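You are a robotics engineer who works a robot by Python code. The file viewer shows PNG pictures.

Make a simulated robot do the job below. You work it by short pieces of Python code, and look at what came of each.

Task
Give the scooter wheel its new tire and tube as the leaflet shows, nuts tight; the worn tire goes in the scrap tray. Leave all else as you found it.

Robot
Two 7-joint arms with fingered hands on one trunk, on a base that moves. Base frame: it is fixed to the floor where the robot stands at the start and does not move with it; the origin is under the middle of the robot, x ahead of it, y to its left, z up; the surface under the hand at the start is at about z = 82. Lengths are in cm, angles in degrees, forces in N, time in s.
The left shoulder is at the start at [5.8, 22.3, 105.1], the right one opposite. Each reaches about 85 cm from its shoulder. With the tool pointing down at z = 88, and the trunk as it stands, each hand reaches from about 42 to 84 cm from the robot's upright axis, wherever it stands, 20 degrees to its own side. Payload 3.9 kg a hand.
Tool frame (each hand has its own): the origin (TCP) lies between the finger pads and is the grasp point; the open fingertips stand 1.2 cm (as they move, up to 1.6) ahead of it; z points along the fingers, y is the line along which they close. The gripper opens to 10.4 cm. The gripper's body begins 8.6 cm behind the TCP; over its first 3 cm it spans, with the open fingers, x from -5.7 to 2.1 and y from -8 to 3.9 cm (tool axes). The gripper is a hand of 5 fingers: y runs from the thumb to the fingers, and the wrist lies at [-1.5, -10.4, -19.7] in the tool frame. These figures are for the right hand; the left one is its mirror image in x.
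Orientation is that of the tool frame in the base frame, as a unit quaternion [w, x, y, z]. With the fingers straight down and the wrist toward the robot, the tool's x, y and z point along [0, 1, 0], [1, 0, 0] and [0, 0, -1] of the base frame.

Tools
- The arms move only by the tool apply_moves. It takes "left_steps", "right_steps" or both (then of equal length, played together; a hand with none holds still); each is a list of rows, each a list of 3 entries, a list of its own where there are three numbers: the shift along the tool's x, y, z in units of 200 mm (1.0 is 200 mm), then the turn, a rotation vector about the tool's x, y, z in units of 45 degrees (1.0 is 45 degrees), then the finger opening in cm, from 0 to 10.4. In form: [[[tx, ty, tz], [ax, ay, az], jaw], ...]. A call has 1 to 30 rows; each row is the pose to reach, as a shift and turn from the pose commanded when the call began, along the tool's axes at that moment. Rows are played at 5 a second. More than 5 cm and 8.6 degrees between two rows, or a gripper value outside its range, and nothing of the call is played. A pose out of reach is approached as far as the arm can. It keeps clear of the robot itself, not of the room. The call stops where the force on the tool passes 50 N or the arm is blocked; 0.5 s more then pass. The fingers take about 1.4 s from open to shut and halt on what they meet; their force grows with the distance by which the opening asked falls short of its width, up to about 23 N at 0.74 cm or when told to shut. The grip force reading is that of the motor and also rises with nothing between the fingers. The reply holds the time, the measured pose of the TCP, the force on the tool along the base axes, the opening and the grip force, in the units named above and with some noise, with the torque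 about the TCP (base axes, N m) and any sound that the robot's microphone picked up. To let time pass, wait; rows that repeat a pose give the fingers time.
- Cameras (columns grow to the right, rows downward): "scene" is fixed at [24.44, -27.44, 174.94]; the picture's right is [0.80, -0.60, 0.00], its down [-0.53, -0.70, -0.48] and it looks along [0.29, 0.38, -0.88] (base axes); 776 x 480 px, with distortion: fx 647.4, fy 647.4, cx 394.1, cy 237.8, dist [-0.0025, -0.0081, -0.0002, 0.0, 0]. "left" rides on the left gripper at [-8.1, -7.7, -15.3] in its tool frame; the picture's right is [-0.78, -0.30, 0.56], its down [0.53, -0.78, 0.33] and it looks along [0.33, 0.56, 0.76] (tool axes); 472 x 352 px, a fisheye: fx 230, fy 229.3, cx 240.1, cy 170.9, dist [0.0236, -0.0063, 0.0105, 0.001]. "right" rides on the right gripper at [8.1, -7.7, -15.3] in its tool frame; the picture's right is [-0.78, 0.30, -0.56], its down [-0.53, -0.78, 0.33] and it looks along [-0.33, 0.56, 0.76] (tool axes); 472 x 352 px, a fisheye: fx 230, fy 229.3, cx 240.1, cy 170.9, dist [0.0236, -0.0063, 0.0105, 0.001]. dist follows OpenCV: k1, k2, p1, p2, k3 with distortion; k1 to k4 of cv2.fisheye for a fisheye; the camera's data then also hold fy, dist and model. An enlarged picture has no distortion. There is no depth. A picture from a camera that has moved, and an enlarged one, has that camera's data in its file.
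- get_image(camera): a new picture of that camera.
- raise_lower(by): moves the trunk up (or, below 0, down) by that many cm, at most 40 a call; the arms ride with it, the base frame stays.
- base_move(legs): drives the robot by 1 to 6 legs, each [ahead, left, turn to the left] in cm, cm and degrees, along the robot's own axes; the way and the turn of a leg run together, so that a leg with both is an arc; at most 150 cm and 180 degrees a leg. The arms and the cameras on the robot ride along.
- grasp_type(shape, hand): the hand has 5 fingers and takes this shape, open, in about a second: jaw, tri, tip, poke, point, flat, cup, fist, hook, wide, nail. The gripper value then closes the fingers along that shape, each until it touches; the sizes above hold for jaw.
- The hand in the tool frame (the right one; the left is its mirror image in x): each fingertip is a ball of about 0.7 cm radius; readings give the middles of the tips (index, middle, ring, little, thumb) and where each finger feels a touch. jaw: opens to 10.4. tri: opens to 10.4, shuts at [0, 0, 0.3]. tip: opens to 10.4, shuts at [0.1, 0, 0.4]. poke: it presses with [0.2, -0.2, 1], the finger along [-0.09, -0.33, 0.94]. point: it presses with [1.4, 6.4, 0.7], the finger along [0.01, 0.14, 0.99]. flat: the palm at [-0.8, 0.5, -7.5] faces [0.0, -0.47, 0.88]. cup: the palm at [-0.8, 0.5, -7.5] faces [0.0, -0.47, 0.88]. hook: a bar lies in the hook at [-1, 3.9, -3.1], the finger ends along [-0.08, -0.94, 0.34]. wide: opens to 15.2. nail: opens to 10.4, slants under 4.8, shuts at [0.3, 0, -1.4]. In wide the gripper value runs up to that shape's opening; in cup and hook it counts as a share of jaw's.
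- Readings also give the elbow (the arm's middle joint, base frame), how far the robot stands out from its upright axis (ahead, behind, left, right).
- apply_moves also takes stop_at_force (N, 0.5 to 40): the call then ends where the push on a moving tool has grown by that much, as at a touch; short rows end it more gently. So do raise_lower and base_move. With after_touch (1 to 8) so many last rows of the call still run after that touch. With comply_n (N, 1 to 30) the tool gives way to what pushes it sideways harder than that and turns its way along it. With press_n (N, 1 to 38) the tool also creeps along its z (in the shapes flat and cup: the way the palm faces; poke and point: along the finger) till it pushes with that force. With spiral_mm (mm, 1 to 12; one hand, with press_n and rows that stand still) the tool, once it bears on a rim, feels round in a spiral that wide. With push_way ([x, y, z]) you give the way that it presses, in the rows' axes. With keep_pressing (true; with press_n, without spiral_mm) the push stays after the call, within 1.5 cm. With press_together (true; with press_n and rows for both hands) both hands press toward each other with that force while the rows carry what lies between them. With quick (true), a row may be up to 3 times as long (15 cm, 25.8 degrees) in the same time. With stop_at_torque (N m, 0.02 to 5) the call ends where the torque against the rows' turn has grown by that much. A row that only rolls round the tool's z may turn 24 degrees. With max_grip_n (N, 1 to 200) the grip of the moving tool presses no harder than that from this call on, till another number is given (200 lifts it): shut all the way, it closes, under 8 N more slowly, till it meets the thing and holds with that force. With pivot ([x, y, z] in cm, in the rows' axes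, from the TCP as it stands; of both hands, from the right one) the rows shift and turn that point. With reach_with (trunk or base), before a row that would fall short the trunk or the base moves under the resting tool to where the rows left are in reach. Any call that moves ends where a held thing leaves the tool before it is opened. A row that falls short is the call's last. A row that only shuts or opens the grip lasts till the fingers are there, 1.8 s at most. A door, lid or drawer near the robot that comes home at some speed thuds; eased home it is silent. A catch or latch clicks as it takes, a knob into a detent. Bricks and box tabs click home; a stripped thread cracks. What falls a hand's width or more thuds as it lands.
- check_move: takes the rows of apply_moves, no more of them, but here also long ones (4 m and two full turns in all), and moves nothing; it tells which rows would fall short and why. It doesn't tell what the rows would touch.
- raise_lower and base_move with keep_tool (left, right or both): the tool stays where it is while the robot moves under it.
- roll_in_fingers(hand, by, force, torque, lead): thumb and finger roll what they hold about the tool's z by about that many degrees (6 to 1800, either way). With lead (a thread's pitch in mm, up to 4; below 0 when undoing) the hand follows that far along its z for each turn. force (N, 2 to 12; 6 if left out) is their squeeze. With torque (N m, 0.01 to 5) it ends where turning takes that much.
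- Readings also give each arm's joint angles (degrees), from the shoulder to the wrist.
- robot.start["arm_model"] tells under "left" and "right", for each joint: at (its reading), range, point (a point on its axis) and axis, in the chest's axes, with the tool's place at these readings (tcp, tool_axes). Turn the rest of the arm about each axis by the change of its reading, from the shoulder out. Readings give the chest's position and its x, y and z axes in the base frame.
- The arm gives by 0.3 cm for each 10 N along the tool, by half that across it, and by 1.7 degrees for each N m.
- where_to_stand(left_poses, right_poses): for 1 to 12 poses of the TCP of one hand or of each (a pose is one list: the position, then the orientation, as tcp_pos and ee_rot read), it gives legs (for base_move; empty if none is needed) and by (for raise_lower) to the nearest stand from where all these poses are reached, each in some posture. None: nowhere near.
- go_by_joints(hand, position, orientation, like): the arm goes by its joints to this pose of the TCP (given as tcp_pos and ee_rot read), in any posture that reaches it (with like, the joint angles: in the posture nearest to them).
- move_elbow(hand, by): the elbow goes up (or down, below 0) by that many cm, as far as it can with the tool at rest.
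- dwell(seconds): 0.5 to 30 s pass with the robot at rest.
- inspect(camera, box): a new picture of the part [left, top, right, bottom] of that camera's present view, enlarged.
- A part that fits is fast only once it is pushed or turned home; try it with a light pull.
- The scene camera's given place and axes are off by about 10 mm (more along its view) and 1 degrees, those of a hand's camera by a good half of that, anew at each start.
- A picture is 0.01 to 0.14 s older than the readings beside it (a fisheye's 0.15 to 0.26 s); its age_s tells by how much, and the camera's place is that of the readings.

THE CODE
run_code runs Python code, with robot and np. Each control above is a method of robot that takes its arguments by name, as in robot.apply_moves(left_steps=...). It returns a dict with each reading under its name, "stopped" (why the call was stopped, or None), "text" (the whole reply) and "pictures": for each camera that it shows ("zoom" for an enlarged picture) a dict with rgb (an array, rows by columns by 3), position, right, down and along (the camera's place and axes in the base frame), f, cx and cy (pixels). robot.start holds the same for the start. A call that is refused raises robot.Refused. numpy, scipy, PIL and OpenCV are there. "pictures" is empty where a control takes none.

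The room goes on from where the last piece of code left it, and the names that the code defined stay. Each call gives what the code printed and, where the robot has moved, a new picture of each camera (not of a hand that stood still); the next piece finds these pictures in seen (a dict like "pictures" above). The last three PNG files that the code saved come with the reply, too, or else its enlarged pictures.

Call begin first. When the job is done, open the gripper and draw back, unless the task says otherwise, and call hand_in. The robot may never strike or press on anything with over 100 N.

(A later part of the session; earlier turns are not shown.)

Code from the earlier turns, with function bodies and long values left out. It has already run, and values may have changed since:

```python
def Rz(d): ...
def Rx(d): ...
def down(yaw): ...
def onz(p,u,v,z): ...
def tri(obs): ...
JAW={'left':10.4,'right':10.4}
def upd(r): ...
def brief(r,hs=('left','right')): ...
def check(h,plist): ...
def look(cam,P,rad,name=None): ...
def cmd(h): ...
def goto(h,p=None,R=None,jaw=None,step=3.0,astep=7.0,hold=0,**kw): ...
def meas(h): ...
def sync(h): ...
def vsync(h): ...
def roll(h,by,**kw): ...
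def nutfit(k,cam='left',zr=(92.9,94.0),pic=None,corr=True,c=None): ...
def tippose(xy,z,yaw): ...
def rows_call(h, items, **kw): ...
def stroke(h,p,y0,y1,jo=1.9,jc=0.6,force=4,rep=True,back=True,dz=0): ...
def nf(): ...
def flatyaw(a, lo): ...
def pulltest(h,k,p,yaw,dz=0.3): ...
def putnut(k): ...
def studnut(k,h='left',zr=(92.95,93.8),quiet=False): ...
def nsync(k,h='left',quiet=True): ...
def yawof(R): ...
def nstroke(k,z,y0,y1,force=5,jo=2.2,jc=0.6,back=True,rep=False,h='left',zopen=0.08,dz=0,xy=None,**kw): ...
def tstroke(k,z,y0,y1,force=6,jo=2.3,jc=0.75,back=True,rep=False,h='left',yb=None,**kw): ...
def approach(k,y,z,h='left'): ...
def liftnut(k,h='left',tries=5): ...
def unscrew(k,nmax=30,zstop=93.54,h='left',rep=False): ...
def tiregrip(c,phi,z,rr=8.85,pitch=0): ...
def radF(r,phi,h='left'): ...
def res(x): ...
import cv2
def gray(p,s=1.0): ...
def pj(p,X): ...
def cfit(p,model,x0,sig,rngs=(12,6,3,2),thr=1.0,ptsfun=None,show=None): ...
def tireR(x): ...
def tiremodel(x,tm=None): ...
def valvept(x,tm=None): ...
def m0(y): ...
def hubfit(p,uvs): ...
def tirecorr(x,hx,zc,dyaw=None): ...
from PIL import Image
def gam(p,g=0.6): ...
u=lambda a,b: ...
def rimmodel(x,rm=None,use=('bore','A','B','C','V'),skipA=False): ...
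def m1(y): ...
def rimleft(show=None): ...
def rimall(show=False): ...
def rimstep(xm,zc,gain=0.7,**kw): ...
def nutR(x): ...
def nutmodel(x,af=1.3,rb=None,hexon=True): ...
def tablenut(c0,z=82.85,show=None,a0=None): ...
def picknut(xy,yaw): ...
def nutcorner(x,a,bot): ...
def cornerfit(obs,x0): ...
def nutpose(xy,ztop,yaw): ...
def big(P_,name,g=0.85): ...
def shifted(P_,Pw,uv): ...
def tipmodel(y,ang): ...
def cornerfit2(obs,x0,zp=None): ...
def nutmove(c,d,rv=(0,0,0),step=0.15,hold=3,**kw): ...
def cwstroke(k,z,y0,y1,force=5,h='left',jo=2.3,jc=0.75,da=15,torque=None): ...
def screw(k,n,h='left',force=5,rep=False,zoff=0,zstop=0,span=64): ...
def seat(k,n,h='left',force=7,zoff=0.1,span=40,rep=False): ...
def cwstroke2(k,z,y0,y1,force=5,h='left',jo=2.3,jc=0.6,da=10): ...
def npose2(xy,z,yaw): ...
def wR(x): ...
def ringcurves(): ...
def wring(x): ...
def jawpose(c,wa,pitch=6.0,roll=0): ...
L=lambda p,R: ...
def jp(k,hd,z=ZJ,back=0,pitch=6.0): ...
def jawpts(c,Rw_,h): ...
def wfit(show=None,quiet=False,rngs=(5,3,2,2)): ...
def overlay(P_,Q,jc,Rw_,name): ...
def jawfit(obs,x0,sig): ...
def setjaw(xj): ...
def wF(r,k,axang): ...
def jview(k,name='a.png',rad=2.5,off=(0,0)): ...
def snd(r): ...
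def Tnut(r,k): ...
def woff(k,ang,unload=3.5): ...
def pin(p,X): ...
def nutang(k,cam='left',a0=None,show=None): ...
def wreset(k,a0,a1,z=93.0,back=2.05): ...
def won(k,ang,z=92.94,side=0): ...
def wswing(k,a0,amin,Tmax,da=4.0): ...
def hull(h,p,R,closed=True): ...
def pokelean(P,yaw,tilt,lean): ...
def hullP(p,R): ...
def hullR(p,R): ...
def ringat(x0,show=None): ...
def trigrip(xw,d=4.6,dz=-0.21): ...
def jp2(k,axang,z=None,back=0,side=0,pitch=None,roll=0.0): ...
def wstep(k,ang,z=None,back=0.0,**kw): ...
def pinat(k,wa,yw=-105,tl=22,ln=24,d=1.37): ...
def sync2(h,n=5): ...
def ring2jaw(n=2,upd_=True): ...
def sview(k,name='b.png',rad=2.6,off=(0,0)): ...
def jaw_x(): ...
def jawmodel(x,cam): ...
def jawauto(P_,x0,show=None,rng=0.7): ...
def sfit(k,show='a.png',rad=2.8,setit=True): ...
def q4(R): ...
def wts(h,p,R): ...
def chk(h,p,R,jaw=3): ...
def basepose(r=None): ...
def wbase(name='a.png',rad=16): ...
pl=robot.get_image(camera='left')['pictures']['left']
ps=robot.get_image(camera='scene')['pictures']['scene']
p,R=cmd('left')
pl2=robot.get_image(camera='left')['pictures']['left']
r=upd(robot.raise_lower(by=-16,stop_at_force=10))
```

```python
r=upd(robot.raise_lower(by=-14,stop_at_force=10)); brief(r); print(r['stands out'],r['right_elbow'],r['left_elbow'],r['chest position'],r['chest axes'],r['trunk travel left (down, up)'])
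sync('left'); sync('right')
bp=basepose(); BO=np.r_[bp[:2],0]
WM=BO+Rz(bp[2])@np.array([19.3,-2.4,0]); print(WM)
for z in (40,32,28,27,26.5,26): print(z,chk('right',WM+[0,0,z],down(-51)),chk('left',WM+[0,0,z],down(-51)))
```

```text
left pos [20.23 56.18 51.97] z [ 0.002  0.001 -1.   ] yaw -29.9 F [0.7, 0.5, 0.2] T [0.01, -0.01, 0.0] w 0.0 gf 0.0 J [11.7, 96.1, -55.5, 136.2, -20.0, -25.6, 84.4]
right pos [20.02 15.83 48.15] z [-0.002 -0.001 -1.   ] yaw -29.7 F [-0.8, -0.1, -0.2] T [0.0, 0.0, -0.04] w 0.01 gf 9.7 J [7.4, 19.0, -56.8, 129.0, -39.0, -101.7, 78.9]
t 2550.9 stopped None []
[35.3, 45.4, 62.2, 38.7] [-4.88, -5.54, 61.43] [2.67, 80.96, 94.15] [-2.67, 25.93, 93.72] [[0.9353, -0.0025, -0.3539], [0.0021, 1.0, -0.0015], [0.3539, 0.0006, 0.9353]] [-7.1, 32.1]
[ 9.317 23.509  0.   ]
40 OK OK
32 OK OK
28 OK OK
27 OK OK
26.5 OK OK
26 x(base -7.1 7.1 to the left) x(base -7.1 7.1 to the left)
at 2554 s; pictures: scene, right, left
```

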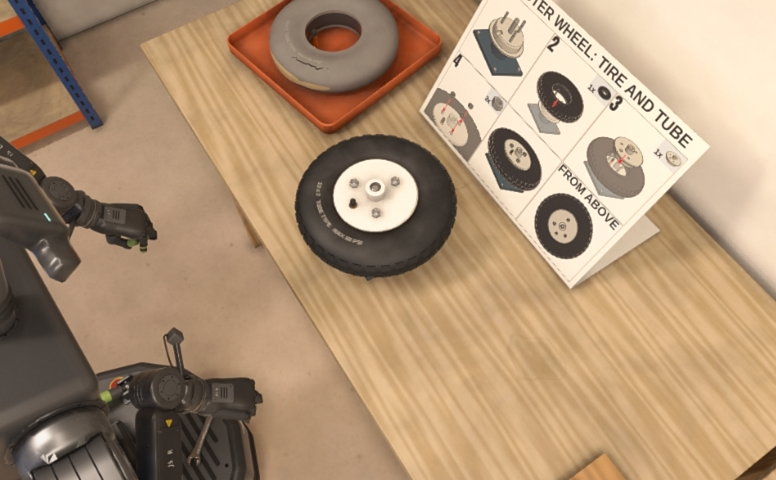

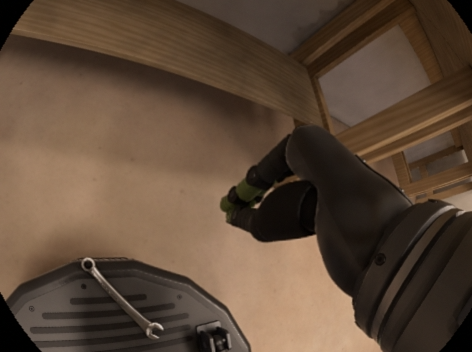

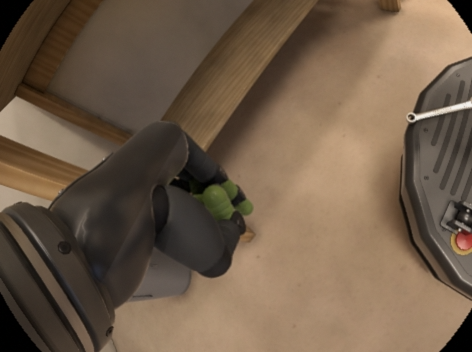

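```python
def zlimit(h,xy,R,jaw,lo=22.5,hi=28.5,n=6):
    for i in range(n):
        m_=(lo+hi)/2
        if chk(h,np.r_[xy[:2],m_],R,jaw)=='OK': hi=m_
        else: lo=m_
    return round(hi,2)
def setw(h,w,**kw):
    p,R=cmd(h); r=goto(h,p,R,jaw=w,hold=1,**kw); return r
r=upd(robot.grasp_type(shape='nail',hand='right')); JAW['right']=10.4; sync('right')
for w_ in (10.4,4.8,3.0,2.0,1.0,0.0):
    r=setw('right',w_); print('nail',w_,r['right_fingertips'],zlimit('right',WM,down(-51),w_) if w_ in (10.4,3.0,0.0) else '')
r=upd(robot.grasp_type(shape='wide',hand='right')); JAW['right']=15.2; sync('right')
for w_ in (15.2,8,2.0):
    r=setw('right',w_); print('wide',w_,r['right_fingertips'],zlimit('right',WM,down(-51),w_))
```

```text
nail 10.4 [[-0.02, 5.9, 0.19], [-0.74, -0.31, -4.73], [-2.44, -0.78, -5.52], [-3.64, -0.85, -6.23], [-0.05, -5.88, 0.26]] 26.16
nail 4.8 [[0.08, 3.1, -1.25], [-0.79, -0.37, -4.8], [-2.56, -0.75, -5.57], [-3.69, -0.77, -6.31], [0.09, -3.07, -1.48]] 
nail 3.0 [[0.21, 2.22, -1.43], [-0.79, -0.37, -4.8], [-2.48, -0.68, -5.46], [-3.69, -0.78, -6.14], [0.25, -2.33, -1.57]] 24.47
nail 2.0 [[0.31, 1.64, -1.44], [-0.81, -0.42, -4.68], [-2.48, -0.68, -5.46], [-3.66, -0.81, -6.2], [0.16, -1.81, -1.51]] 
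nail 1.0 [[0.41, 1.14, -1.4], [-0.81, -0.42, -4.68], [-2.56, -0.69, -5.58], [-3.71, -0.79, -6.18], [0.27, -1.11, -1.46]] 
nail 0.0 [[0.7, 0.28, -1.36], [-0.92, -0.37, -5.09], [-2.56, -0.68, -5.86], [-3.63, -0.83, -6.48], [0.23, -0.54, -1.51]] 24.47
wide 15.2 [[0.65, 8.3, -1.47], [-1.08, 8.34, -1.32], [-2.66, 8.38, -1.72], [-4.52, 7.67, -3.73], [0.01, -8.43, -1.48]] 24.56
wide 8 [[0.63, 4.53, 0.41], [-1.12, 4.74, 0.37], [-2.64, 4.79, -0.01], [-4.32, 4.72, -1.41], [0.02, -4.63, 0.33]] 26.34
wide 2.0 [[0.57, 1.6, 0.41], [-1.12, 1.56, 0.34], [-2.73, 1.82, -0.02], [-4.33, 2.01, -1.23], [-0.01, -1.67, 0.28]] 26.44
at 2572 s; pictures: scene, right
```

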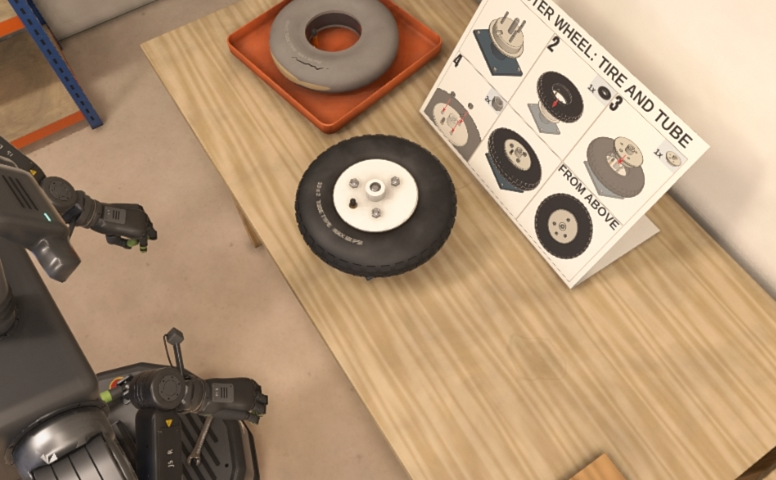

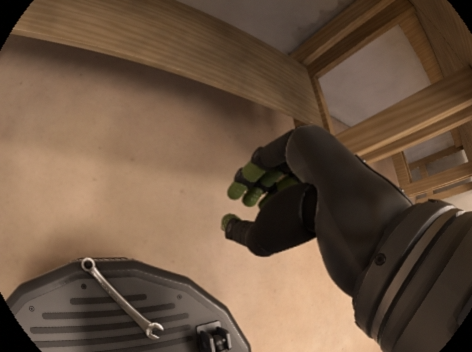

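```python
r=upd(robot.grasp_type(shape='tip',hand='right')); JAW['right']=10.4; sync('right'); r=setw('right',0.0); print(r['right_fingertips'])
for az in (5,):
    for rad_ in (23,24.5,25.5,26.5,27.5,28.5,30):
        print(az,rad_,zlimit('right',BO+Rz(bp[2]+az)@np.array([rad_,0,0]),down(az-90),0.0,lo=20,hi=28,n=6))
Rg0=BO+Rz(bp[2])@np.array([25.15,2.37,24.7]); Jg0=BO+Rz(bp[2])@np.array([13.3,-7.1,24.6])
PA=look('right',Rg0,3); big(PA,'a.png',0.7); PL_=look('left',Rg0,3); big(PL_,'b.png',0.7)
PJ=look('right',Jg0,3); big(PJ,'c.png',0.7)
```

```text
[[0.14, 0.23, 0.35], [-0.9, -0.22, -4.85], [-2.44, -0.73, -5.52], [-3.72, -0.77, -6.27], [0.04, -0.81, 0.24]]
5 23 28
5 24.5 28
5 25.5 28
5 26.5 28
5 27.5 28
5 28.5 28
5 30 28
at 2578 s; pictures: scene, right, a.png, b.png, c.png
```

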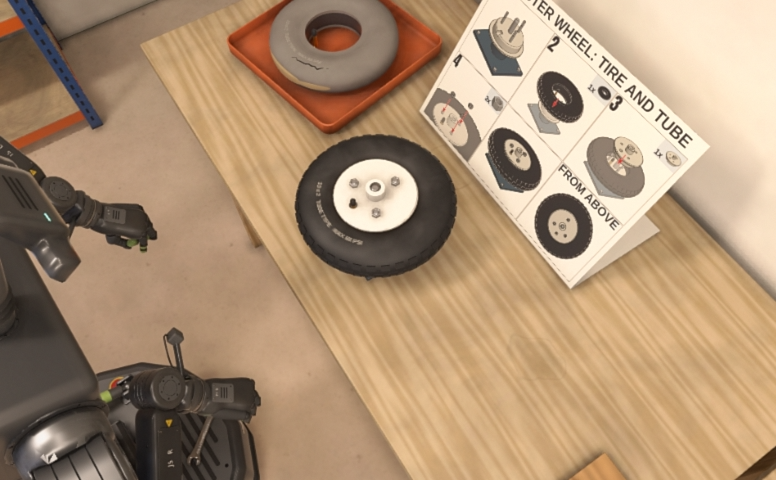

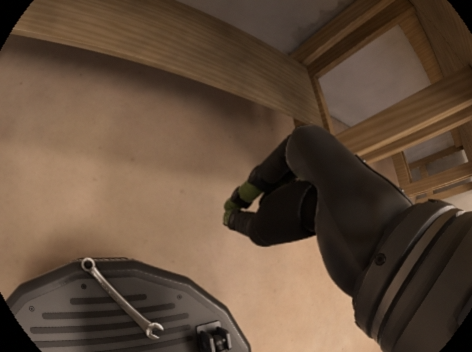

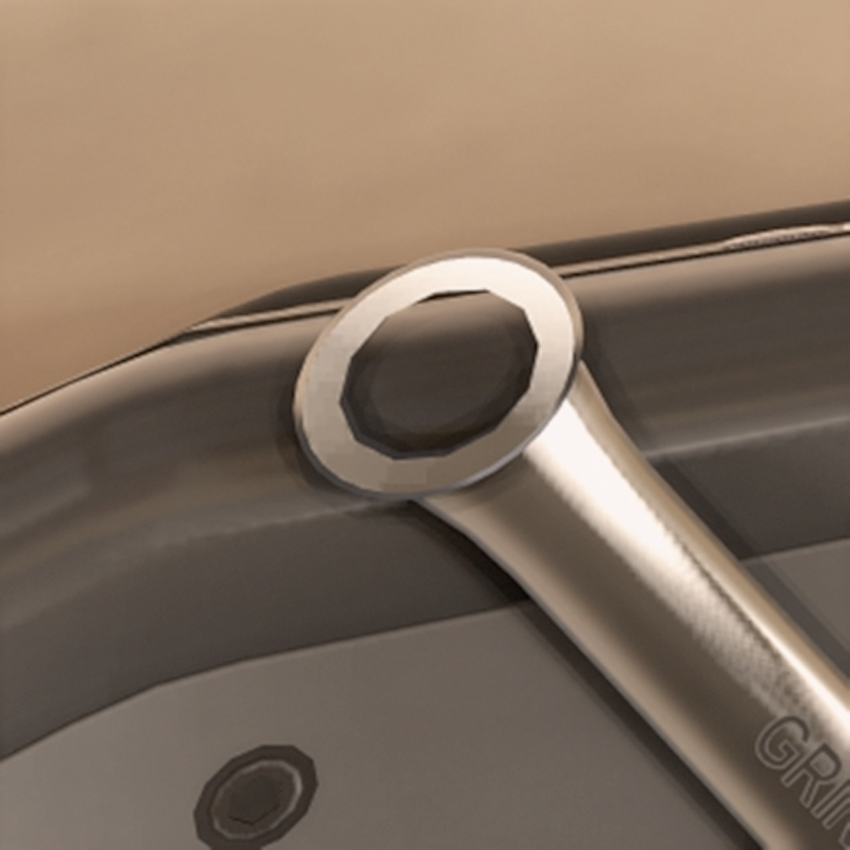

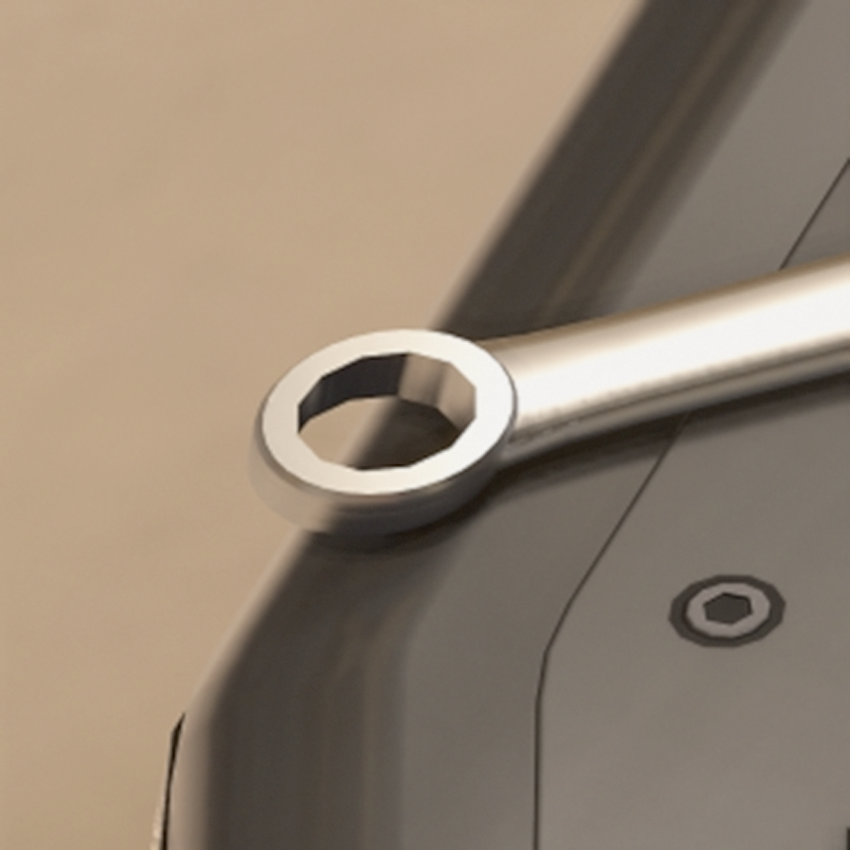

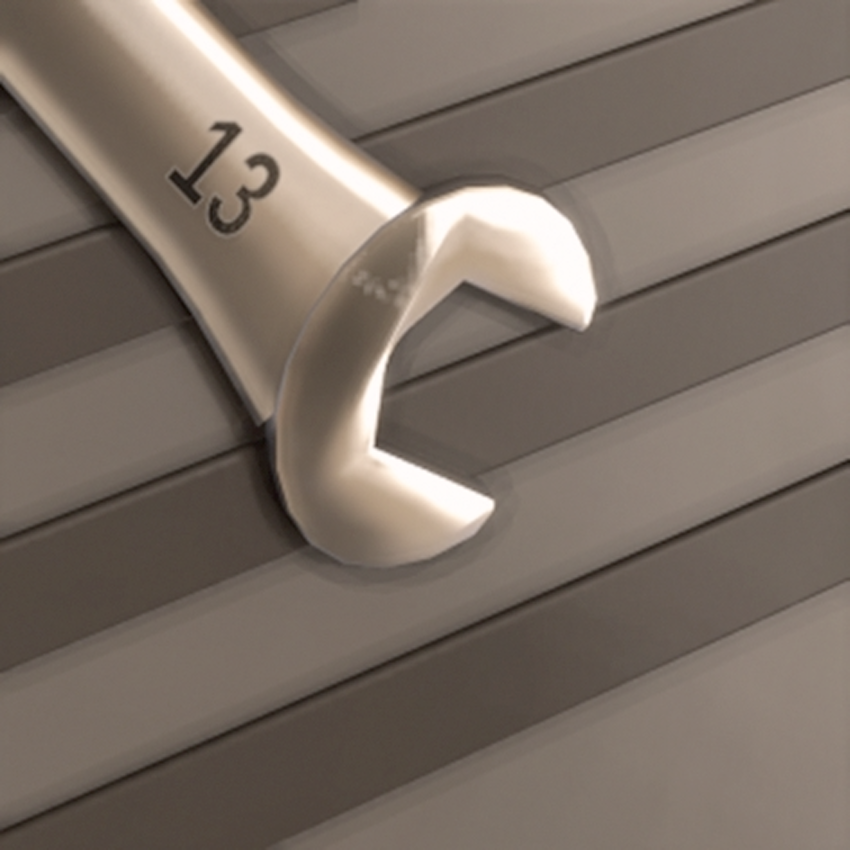

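```python
for az in (5,-25):
  print(az,[(rad_,zlimit('right',BO+Rz(bp[2]+az)@np.array([rad_,0,0]),down(-51),0.0,lo=20,hi=28,n=6)) for rad_ in (23,24.5,25.5,26.5,27.5,28.5)])
print('ring top',tri([(PA,*u(439,373)),(PL_,*u(388,412))]))
print('screw',tri([(PA,*u(254,798)),(PL_,*u(728,609))]))
print('seam',tri([(PA,*u(160,686)),(PL_,*u(548,648))]))
xr_=ringat(np.r_[Rg0,0,0,218.4],'a.png')
```

```text
5 [(23, 26.38), (24.5, 26.38), (25.5, 26.62), (26.5, 26.62), (27.5, 26.38), (28.5, 23.62)]
-25 [(23, 26.5), (24.5, 26.38), (25.5, 26.38), (26.5, 26.38), (27.5, 26.25), (28.5, 24.5)]
ring top (array([15.366, 28.458, 25.477]), [0.09, 0.09])
screw (array([11.923, 29.49 , 24.701]), [0.09, 0.09])
seam (array([13.044, 30.287, 24.638]), [0.07, 0.07])
ring [ 15.47  28.45  25.51  -0.72  -0.   218.56] e 0.01 36
at 2578 s; pictures: scene, a.png
```

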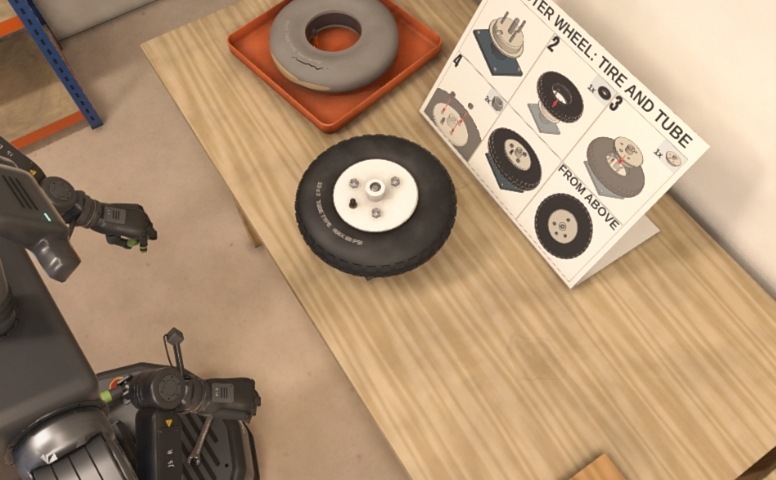

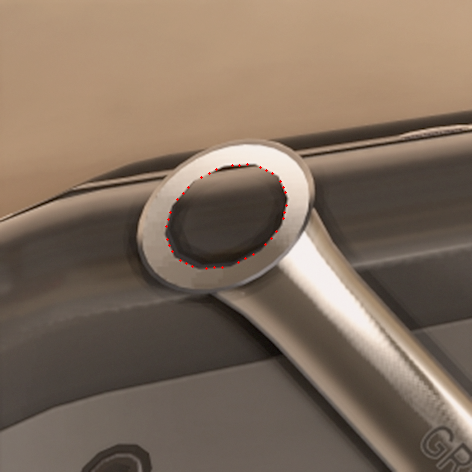

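```python
for az in (-30,-15,0,10,20,30,38):
    d_=Rz(bp[2]+az)@np.array([1.,0,0])
    print(az,'place',chk('right',BO+d_*24.6+[0,0,27],down(az-90),1.0),'grip',chk('right',BO+d_*29.2+[0,0,24.8],down(az-90),1.0),'flip',chk('right',BO+d_*29.2+[0,0,24.8],down(az+90),1.0))
print(robot.start['arm_model']['right'].keys() if hasattr(robot.start['arm_model']['right'],'keys') else '', [j['range'] for j in robot.start['arm_model']['right']['joints']] if 'joints' in robot.start['arm_model']['right'] else '')
```

```text
-30 place OK grip OK flip OK
-15 place OK grip OK flip OK
0 place P grip T-5.0 flip OK
10 place x(base 7.1 7.1 to the left) grip T-5.0 flip OK
20 place x(base 7.1 7.1 to the left) grip x(base 0.0 20.0 to the left) flip OK
30 place x(base 0.0 10.0 to the left) grip x(base 0.0 30.0 to the left) flip OK
38 place x(base 0.0 20.0 to the left) grip x(base 0.0 45.0 to the left) flip OK
dict_keys(['at', 'range', 'point', 'axis', 'slides', 'tcp', 'tool_axes'])
at 2578 s; pictures: scene
```

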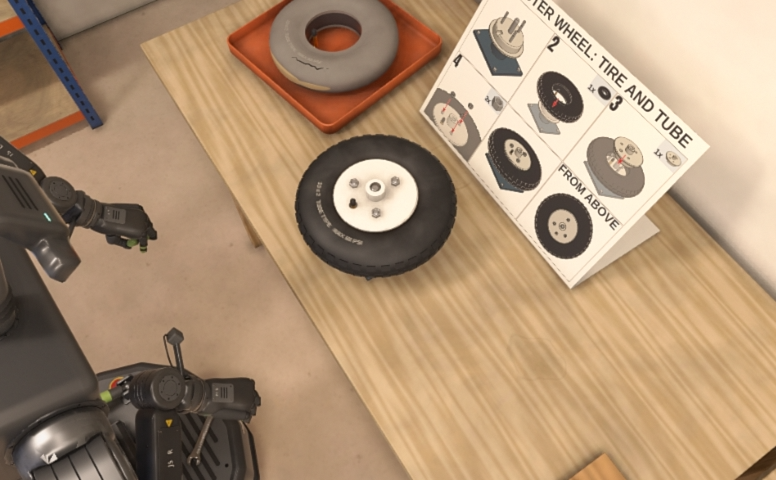

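```python
check('left',[([22,52,34],down(-65))])
r=goto('left',[22,52,34],down(-65),hold=1); sync2('left')
r=upd(robot.grasp_type(shape='wide',hand='right')); JAW['right']=15.2; sync('right')
RINGW=np.array([15.37,28.46]); WD=38.4
COM=RINGW-7.5*np.array([np.cos(np.radians(WD)),np.sin(np.radians(WD))]); print(COM)
path=[([18,17,44],down(20)),([15,19,40],down(70)),(np.r_[COM,34],down(WD+90))]
c_=check('right',path)
if 'every row' in c_['text']:
    for p,R in path: r=goto('right',p,R,stop_at_force=None) if False else goto('right',p,R)
    r=goto('right',np.r_[COM,29],down(WD+90),step=1.5,hold=2,stop_at_force=5); brief(r); sync2('right')
    PA=look('right',np.r_[COM,25],10); big(PA,'a.png',0.7); PL_=look('left',np.r_[COM,25],10); big(PL_,'b.png',0.7)
```

```text
every row is in reach
left fingertips at the last pose, as now bent (base frame): [[21.7, 51.8, 33.7], [22.5, 52.7, 38.7], [23.8, 53.6, 39.5], [24.8, 54.2, 40.1], [21.1, 52.0, 38.1]]
[ 9.492 23.801]
every row is in reach
right fingertips at the last pose, as now bent (base frame): [[4.0, 30.0, 35.3], [5.8, 30.6, 35.0], [7.0, 31.8, 35.3], [9.1, 32.0, 36.6], [14.5, 17.8, 35.2]]
left pos [21.83 52.14 33.99] z [-0.004 -0.001 -1.   ] yaw -65.0 F [1.1, -0.9, 0.7] T [0.02, 0.0, 0.01] w 0.0 gf 0.0 J [58.9, 63.7, -107.8, 97.3, 33.9, 0.9, 5.4]
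right pos [ 9.28 24.06 28.99] z [-0.001  0.002 -1.   ] yaw 128.2 F [-0.5, -0.4, -0.2] T [0.0, -0.01, -0.04] w 15.18 gf 0.0 J [68.3, 15.9, -131.8, 87.9, 71.7, -16.6, -50.2]
t 2592.0 stopped None []
at 2592 s; pictures: scene, right, left, a.png, b.png
```

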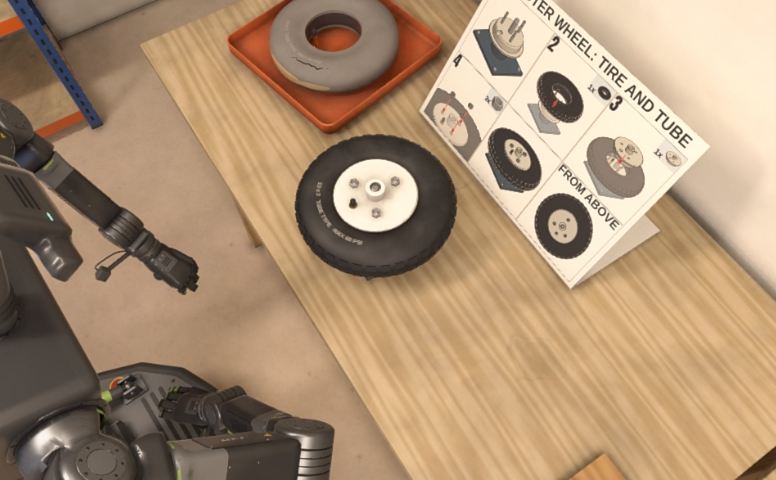

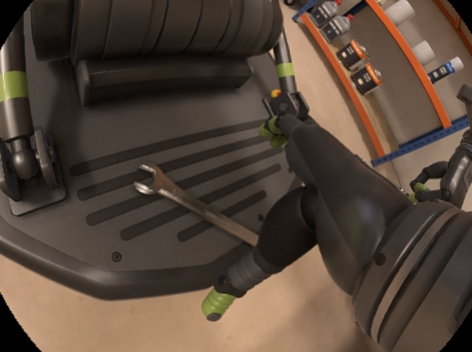

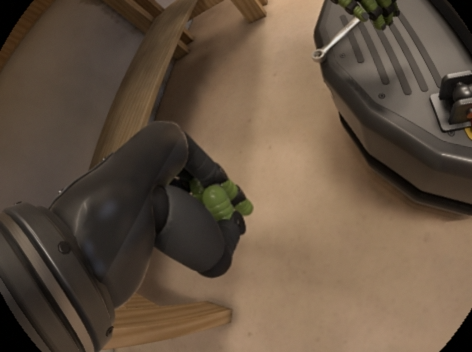

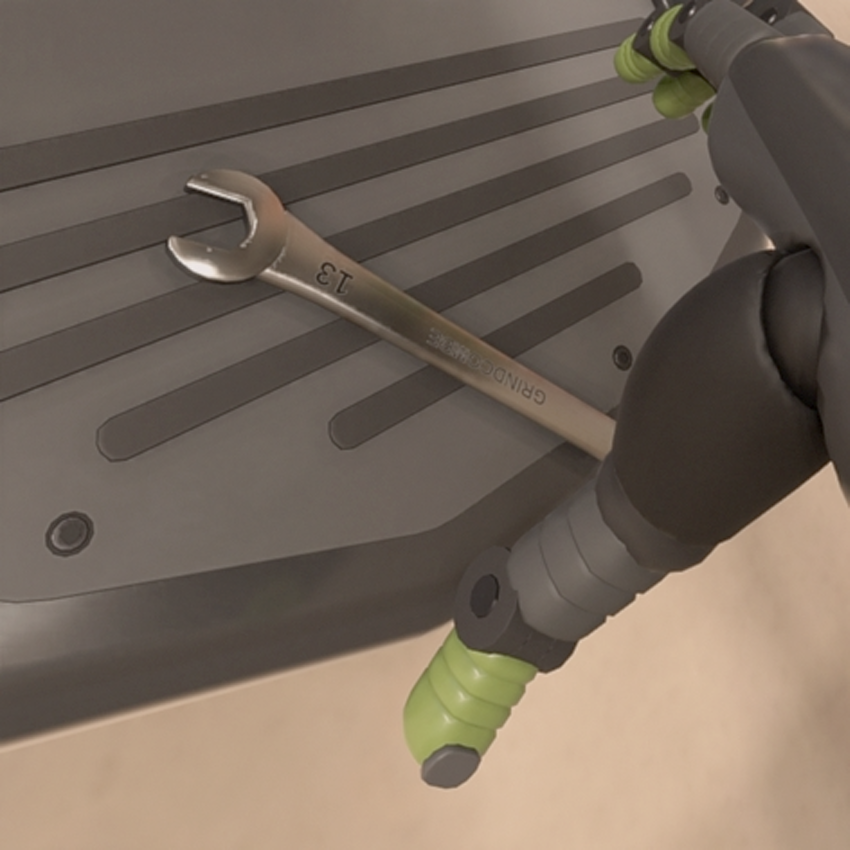

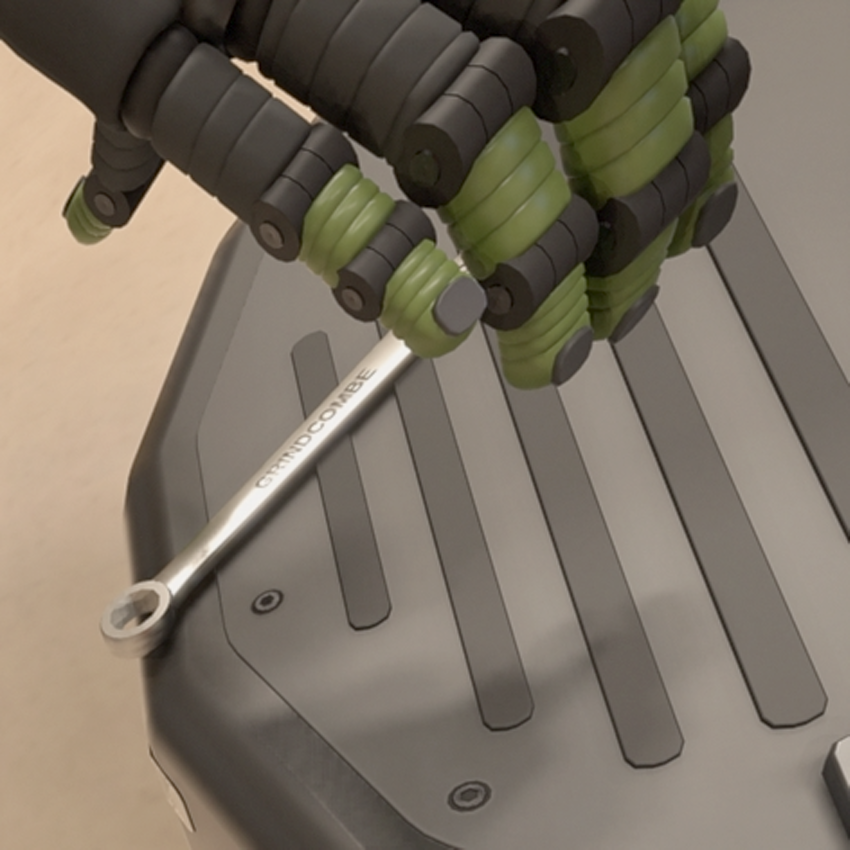

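```python
PA2=look('right',[11.5,26.5,25],4.5); big(PA2,'a.png',0.6); PL2=look('left',[11.5,26.5,25],4.5); big(PL2,'b.png',0.6)
for nm,a,b in (('screw',(622,357),(267,600)),('G',(540,398),(263,481)),('E',(434,333),(370,374)),('screw2',(722,194),(468,796))):
    print(nm,tri([(PA,*u(*a)),(PL_,*u(*b))]))
JW=COM-7.55*np.array([np.cos(np.radians(WD)),np.sin(np.radians(WD))])
PJ=look('right',np.r_[JW,24.9],2.6)
for z in (24.6,24.9,25.2):
    x=jawauto(PJ,np.r_[JW,z,0,1,WD+180],'c.png' if z==24.9 else None)
```

```text
screw (array([11.992, 29.396, 24.98 ]), [0.14, 0.14])
G (array([11.583, 25.372, 25.537]), [0.13, 0.13])
E (array([ 8.512, 23.109, 25.469]), [0.15, 0.15])
screw2 (array([ 8.598, 38.021, 24.95 ]), [0.14, 0.14])
jaw [  3.44  19.25  24.6    0.     1.   218.4 ] change [-0.13  0.14  0.  ] e 0.81 68 95 score 233
jaw [  3.49  19.14  24.9    0.     1.   218.62] change [-0.09  0.03  0.22] e 0.67 71 95 score 220
jaw [  3.52  19.03  25.2    0.     1.   220.47] change [-0.06 -0.09  2.07] e 0.91 62 96 score 213
at 2592 s; pictures: a.png, b.png, c.png
```

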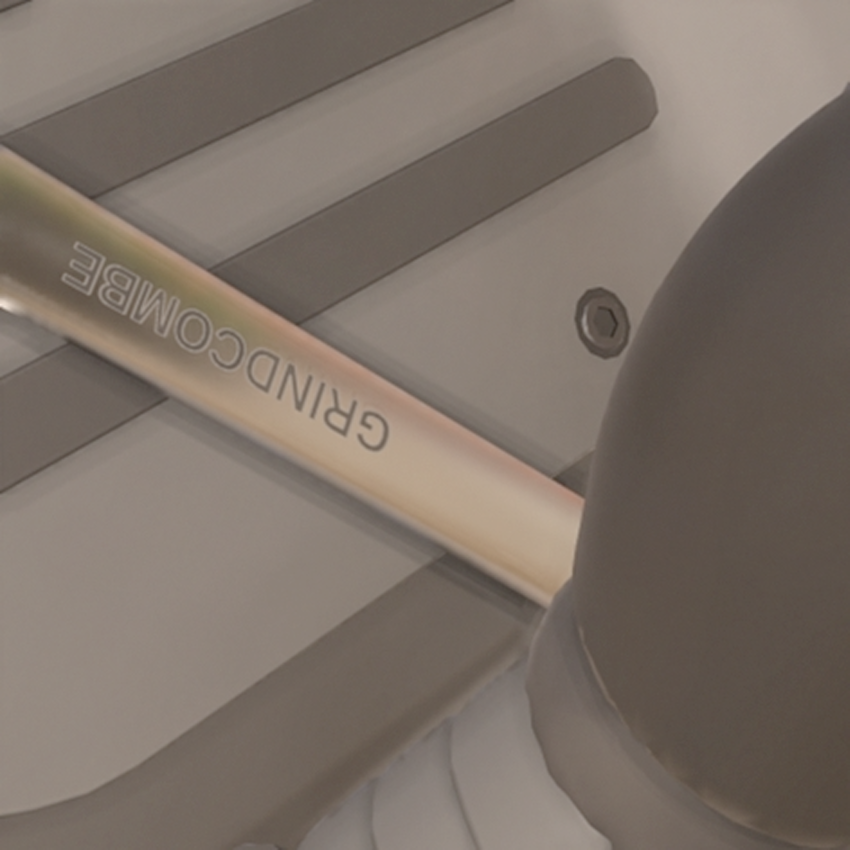

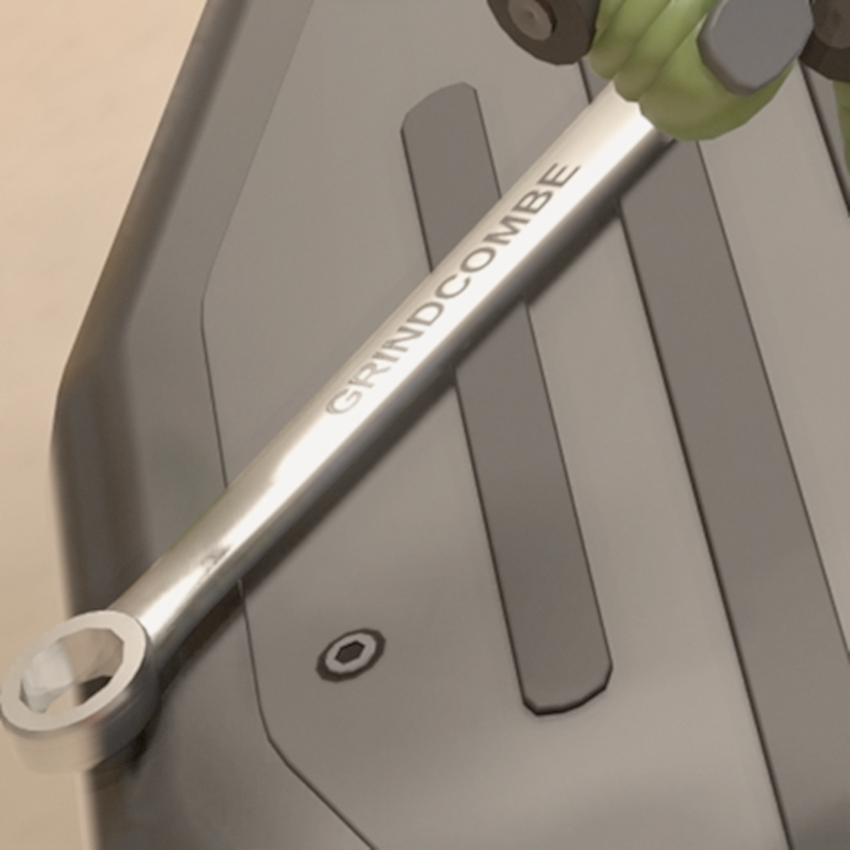

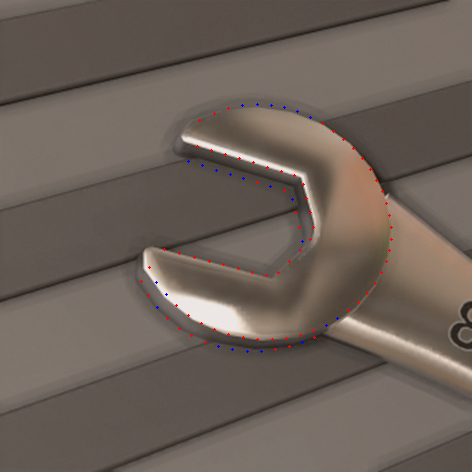

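```python
COM=np.array([9.43,23.78]); 
Rg1=down(WD+90); pg1=np.r_[COM,26.0]-Rg1@np.array([-0.15,-0.02,0])
r=goto('right',pg1,Rg1,jaw=15.2,step=0.8,hold=2,stop_at_force=4); brief(r,('right',))
print(meas('right')[0])
for w_ in (12,8,4):
    r=goto('right',pg1,Rg1,jaw=w_,hold=2); print(w_,r['right_tcp_pos'],r['right_wrist_force'],r['right_fingertips'],r.get('right_touch'),r['stopped'])
print(r['text'])
PA=look('right',np.r_[COM,25.3],4); big(PA,'a.png',0.6); PL_=look('left',np.r_[COM,25.5],4); big(PL_,'b.png',0.6)
```

```text
right pos [ 9.47 23.72 25.92] z [ 0.004 -0.005 -1.   ] yaw 128.6 F [0.3, 0.8, 0.0] T [-0.02, 0.04, -0.02] w 15.18 gf 0.0 J [62.2, 16.2, -126.8, 80.1, 81.1, -18.9, -65.8]
t 2593.8 stopped None []
[ 9.348 23.683 25.983]
12 [9.48, 23.72, 25.93] [-0.5, -0.2, 0.2] [[0.59, 6.7, -0.17], [-1.05, 6.62, 0.04], [-2.86, 6.79, -0.56], [-4.3, 6.4, -2.45], [0.04, -6.66, -0.22]] None None
8 [9.48, 23.72, 25.94] [-0.1, -0.4, 0.3] [[0.54, 4.69, 0.41], [-1.14, 4.68, 0.45], [-2.66, 4.72, 0.0], [-4.29, 4.9, -1.54], [0.05, -4.85, 0.29]] [None, [-0.73, 4.81, 1.25], None, None, None] None
4 [9.46, 23.74, 25.96] [0.4, 0.3, 1.3] [[0.62, 2.67, 0.39], [-1.05, 2.73, 0.3], [-2.67, 2.8, -0.05], [-4.29, 3.1, -1.19], [-0.02, -2.78, 0.31]] [[1.0, 2.8, 1.17], None, None, None, None] None
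time: 2598.9
left_tcp_pos: [21.82, 52.13, 33.99]
left_ee_rot: [0.0, 0.976, 0.216, -0.002]
left_wrist_force: [-1.1, -0.4, 0.1]
left_mean force: [0.08, -0.1, 0.1]
left_wrist_torque: [0.0, -0.04, -0.02]
left_gripper_width: 0.0
left_gripper_force: 0.1
left_shape: poke
left_fingertips: [[-0.24, 0.12, 0.32], [0.98, -0.36, -4.64], [2.51, -0.68, -5.52], [3.72, -0.86, -6.05], [-0.63, -0.29, -4.13]]
left_joint angles: [58.9, 63.7, -107.8, 97.3, 33.9, 0.9, 5.4]
left_elbow: [10.78, 76.61, 79.43]
right_tcp_pos: [9.46, 23.74, 25.96]
right_ee_rot: [0.001, -0.331, 0.944, -0.003]
right_wrist_force: [0.4, 0.3, 1.3]
right_mean force: [-0.22, 0.24, 0.51]
right_wrist_torque: [0.02, 0.03, -0.03]
right_gripper_width: 3.9
right_gripper_force: 0.0
right_shape: wide
right_fingertips: [[0.62, 2.67, 0.39], [-1.05, 2.73, 0.3], [-2.67, 2.8, -0.05], [-4.29, 3.1, -1.19], [-0.02, -2.78, 0.31]]
right_touch: [[1.0, 2.8, 1.17], -, -, -, -]
right_joint angles: [62.2, 16.2, -126.8, 80.2, 81.2, -18.9, -65.8]
right_elbow: [20.81, -4.28, 67.94]
right joints allow a turn about the tool's z of: [100.0, -170.0]
trunk travel left (down, up): [-7.1, 32.1]
robot x, y, heading: [-9.97, 26.01, -0.3]
stands out: [38.8, 45.3, 58.1, 37.7]
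chest position: [-2.54, 25.98, 93.76]
chest axes: [[0.9344, -0.0024, -0.3562], [0.0021, 1.0, -0.0014], [0.3562, 0.0005, 0.9344]]
at 2599 s; pictures: scene, right, a.png, b.png
```

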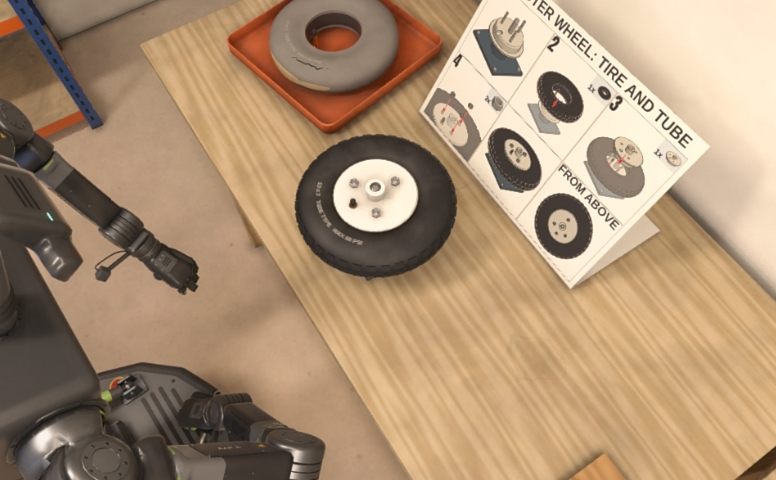

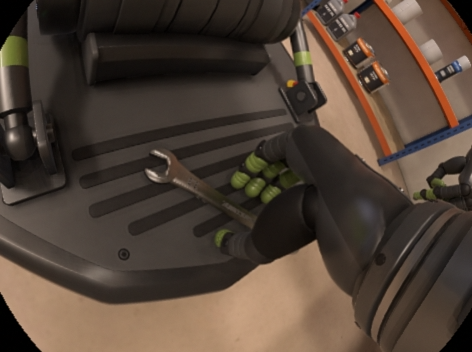

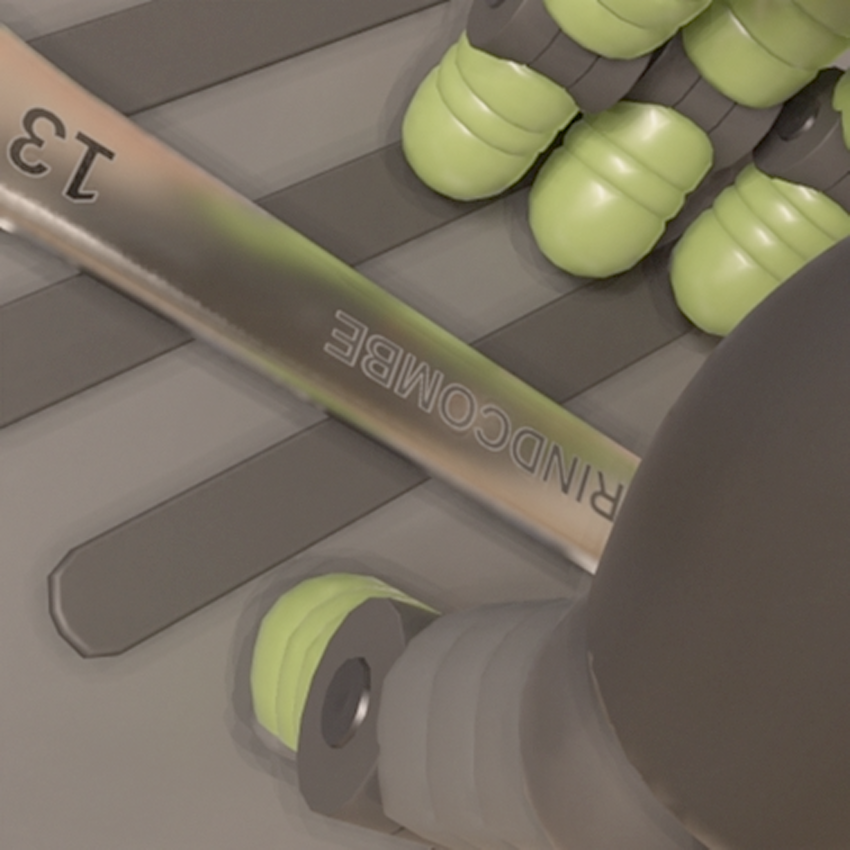

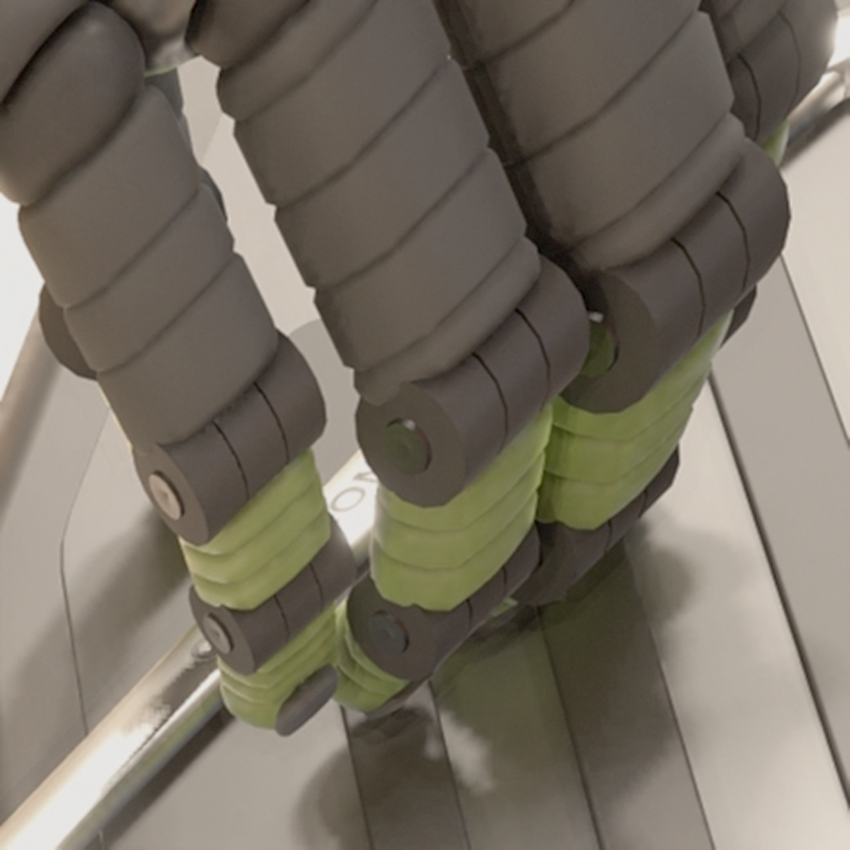

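```python
def tz(r,h='right'):
    t=r.get(h+'_touch'); return [None if q is None else [round(a,2) for a in q] for q in t] if t else None
r=goto('right',pg1,Rg1,jaw=2.2,hold=1); print(tz(r))
r=goto('right',pg1,Rg1,jaw=0,hold=2,max_grip_n=4); print(r['right_gripper_width'],r['right_gripper_force'],tz(r),r['right_fingertips'],r['right_wrist_force'])
r=goto('right',pg1+[0,0,0.7],Rg1,step=0.7,hold=2); print(r['right_tcp_pos'],r['right_gripper_width'],r['right_gripper_force'],tz(r),r['right_mean force'],r['stopped'])
PA=look('right',np.r_[COM,25.6],8); big(PA,'a.png',0.6); PL_=look('left',np.r_[RINGW,25.8],4); big(PL_,'b.png',0.6)
```

```text
[[0.99, 1.79, 1.19], None, None, None, None]
0.56 3.5 [[0.56, 0.47, 0.85], [-1.13, 0.37, 0.79], None, None, [-0.01, -0.69, 0.7]] [[0.64, 0.79, 0.38], [-1.19, 0.86, 0.39], [-2.68, 0.33, 0.07], [-4.29, 0.36, -1.22], [0.03, -1.02, 0.26]] [-0.6, 1.6, 4.3]
[9.32, 23.77, 26.52] 0.0 4.3 None [-0.69, -0.61, 0.37] stopped in row 3 (right hand): the held thing left the tool; the commanded pose is now the measured one
at 2603 s; pictures: scene, right, a.png, b.png
```

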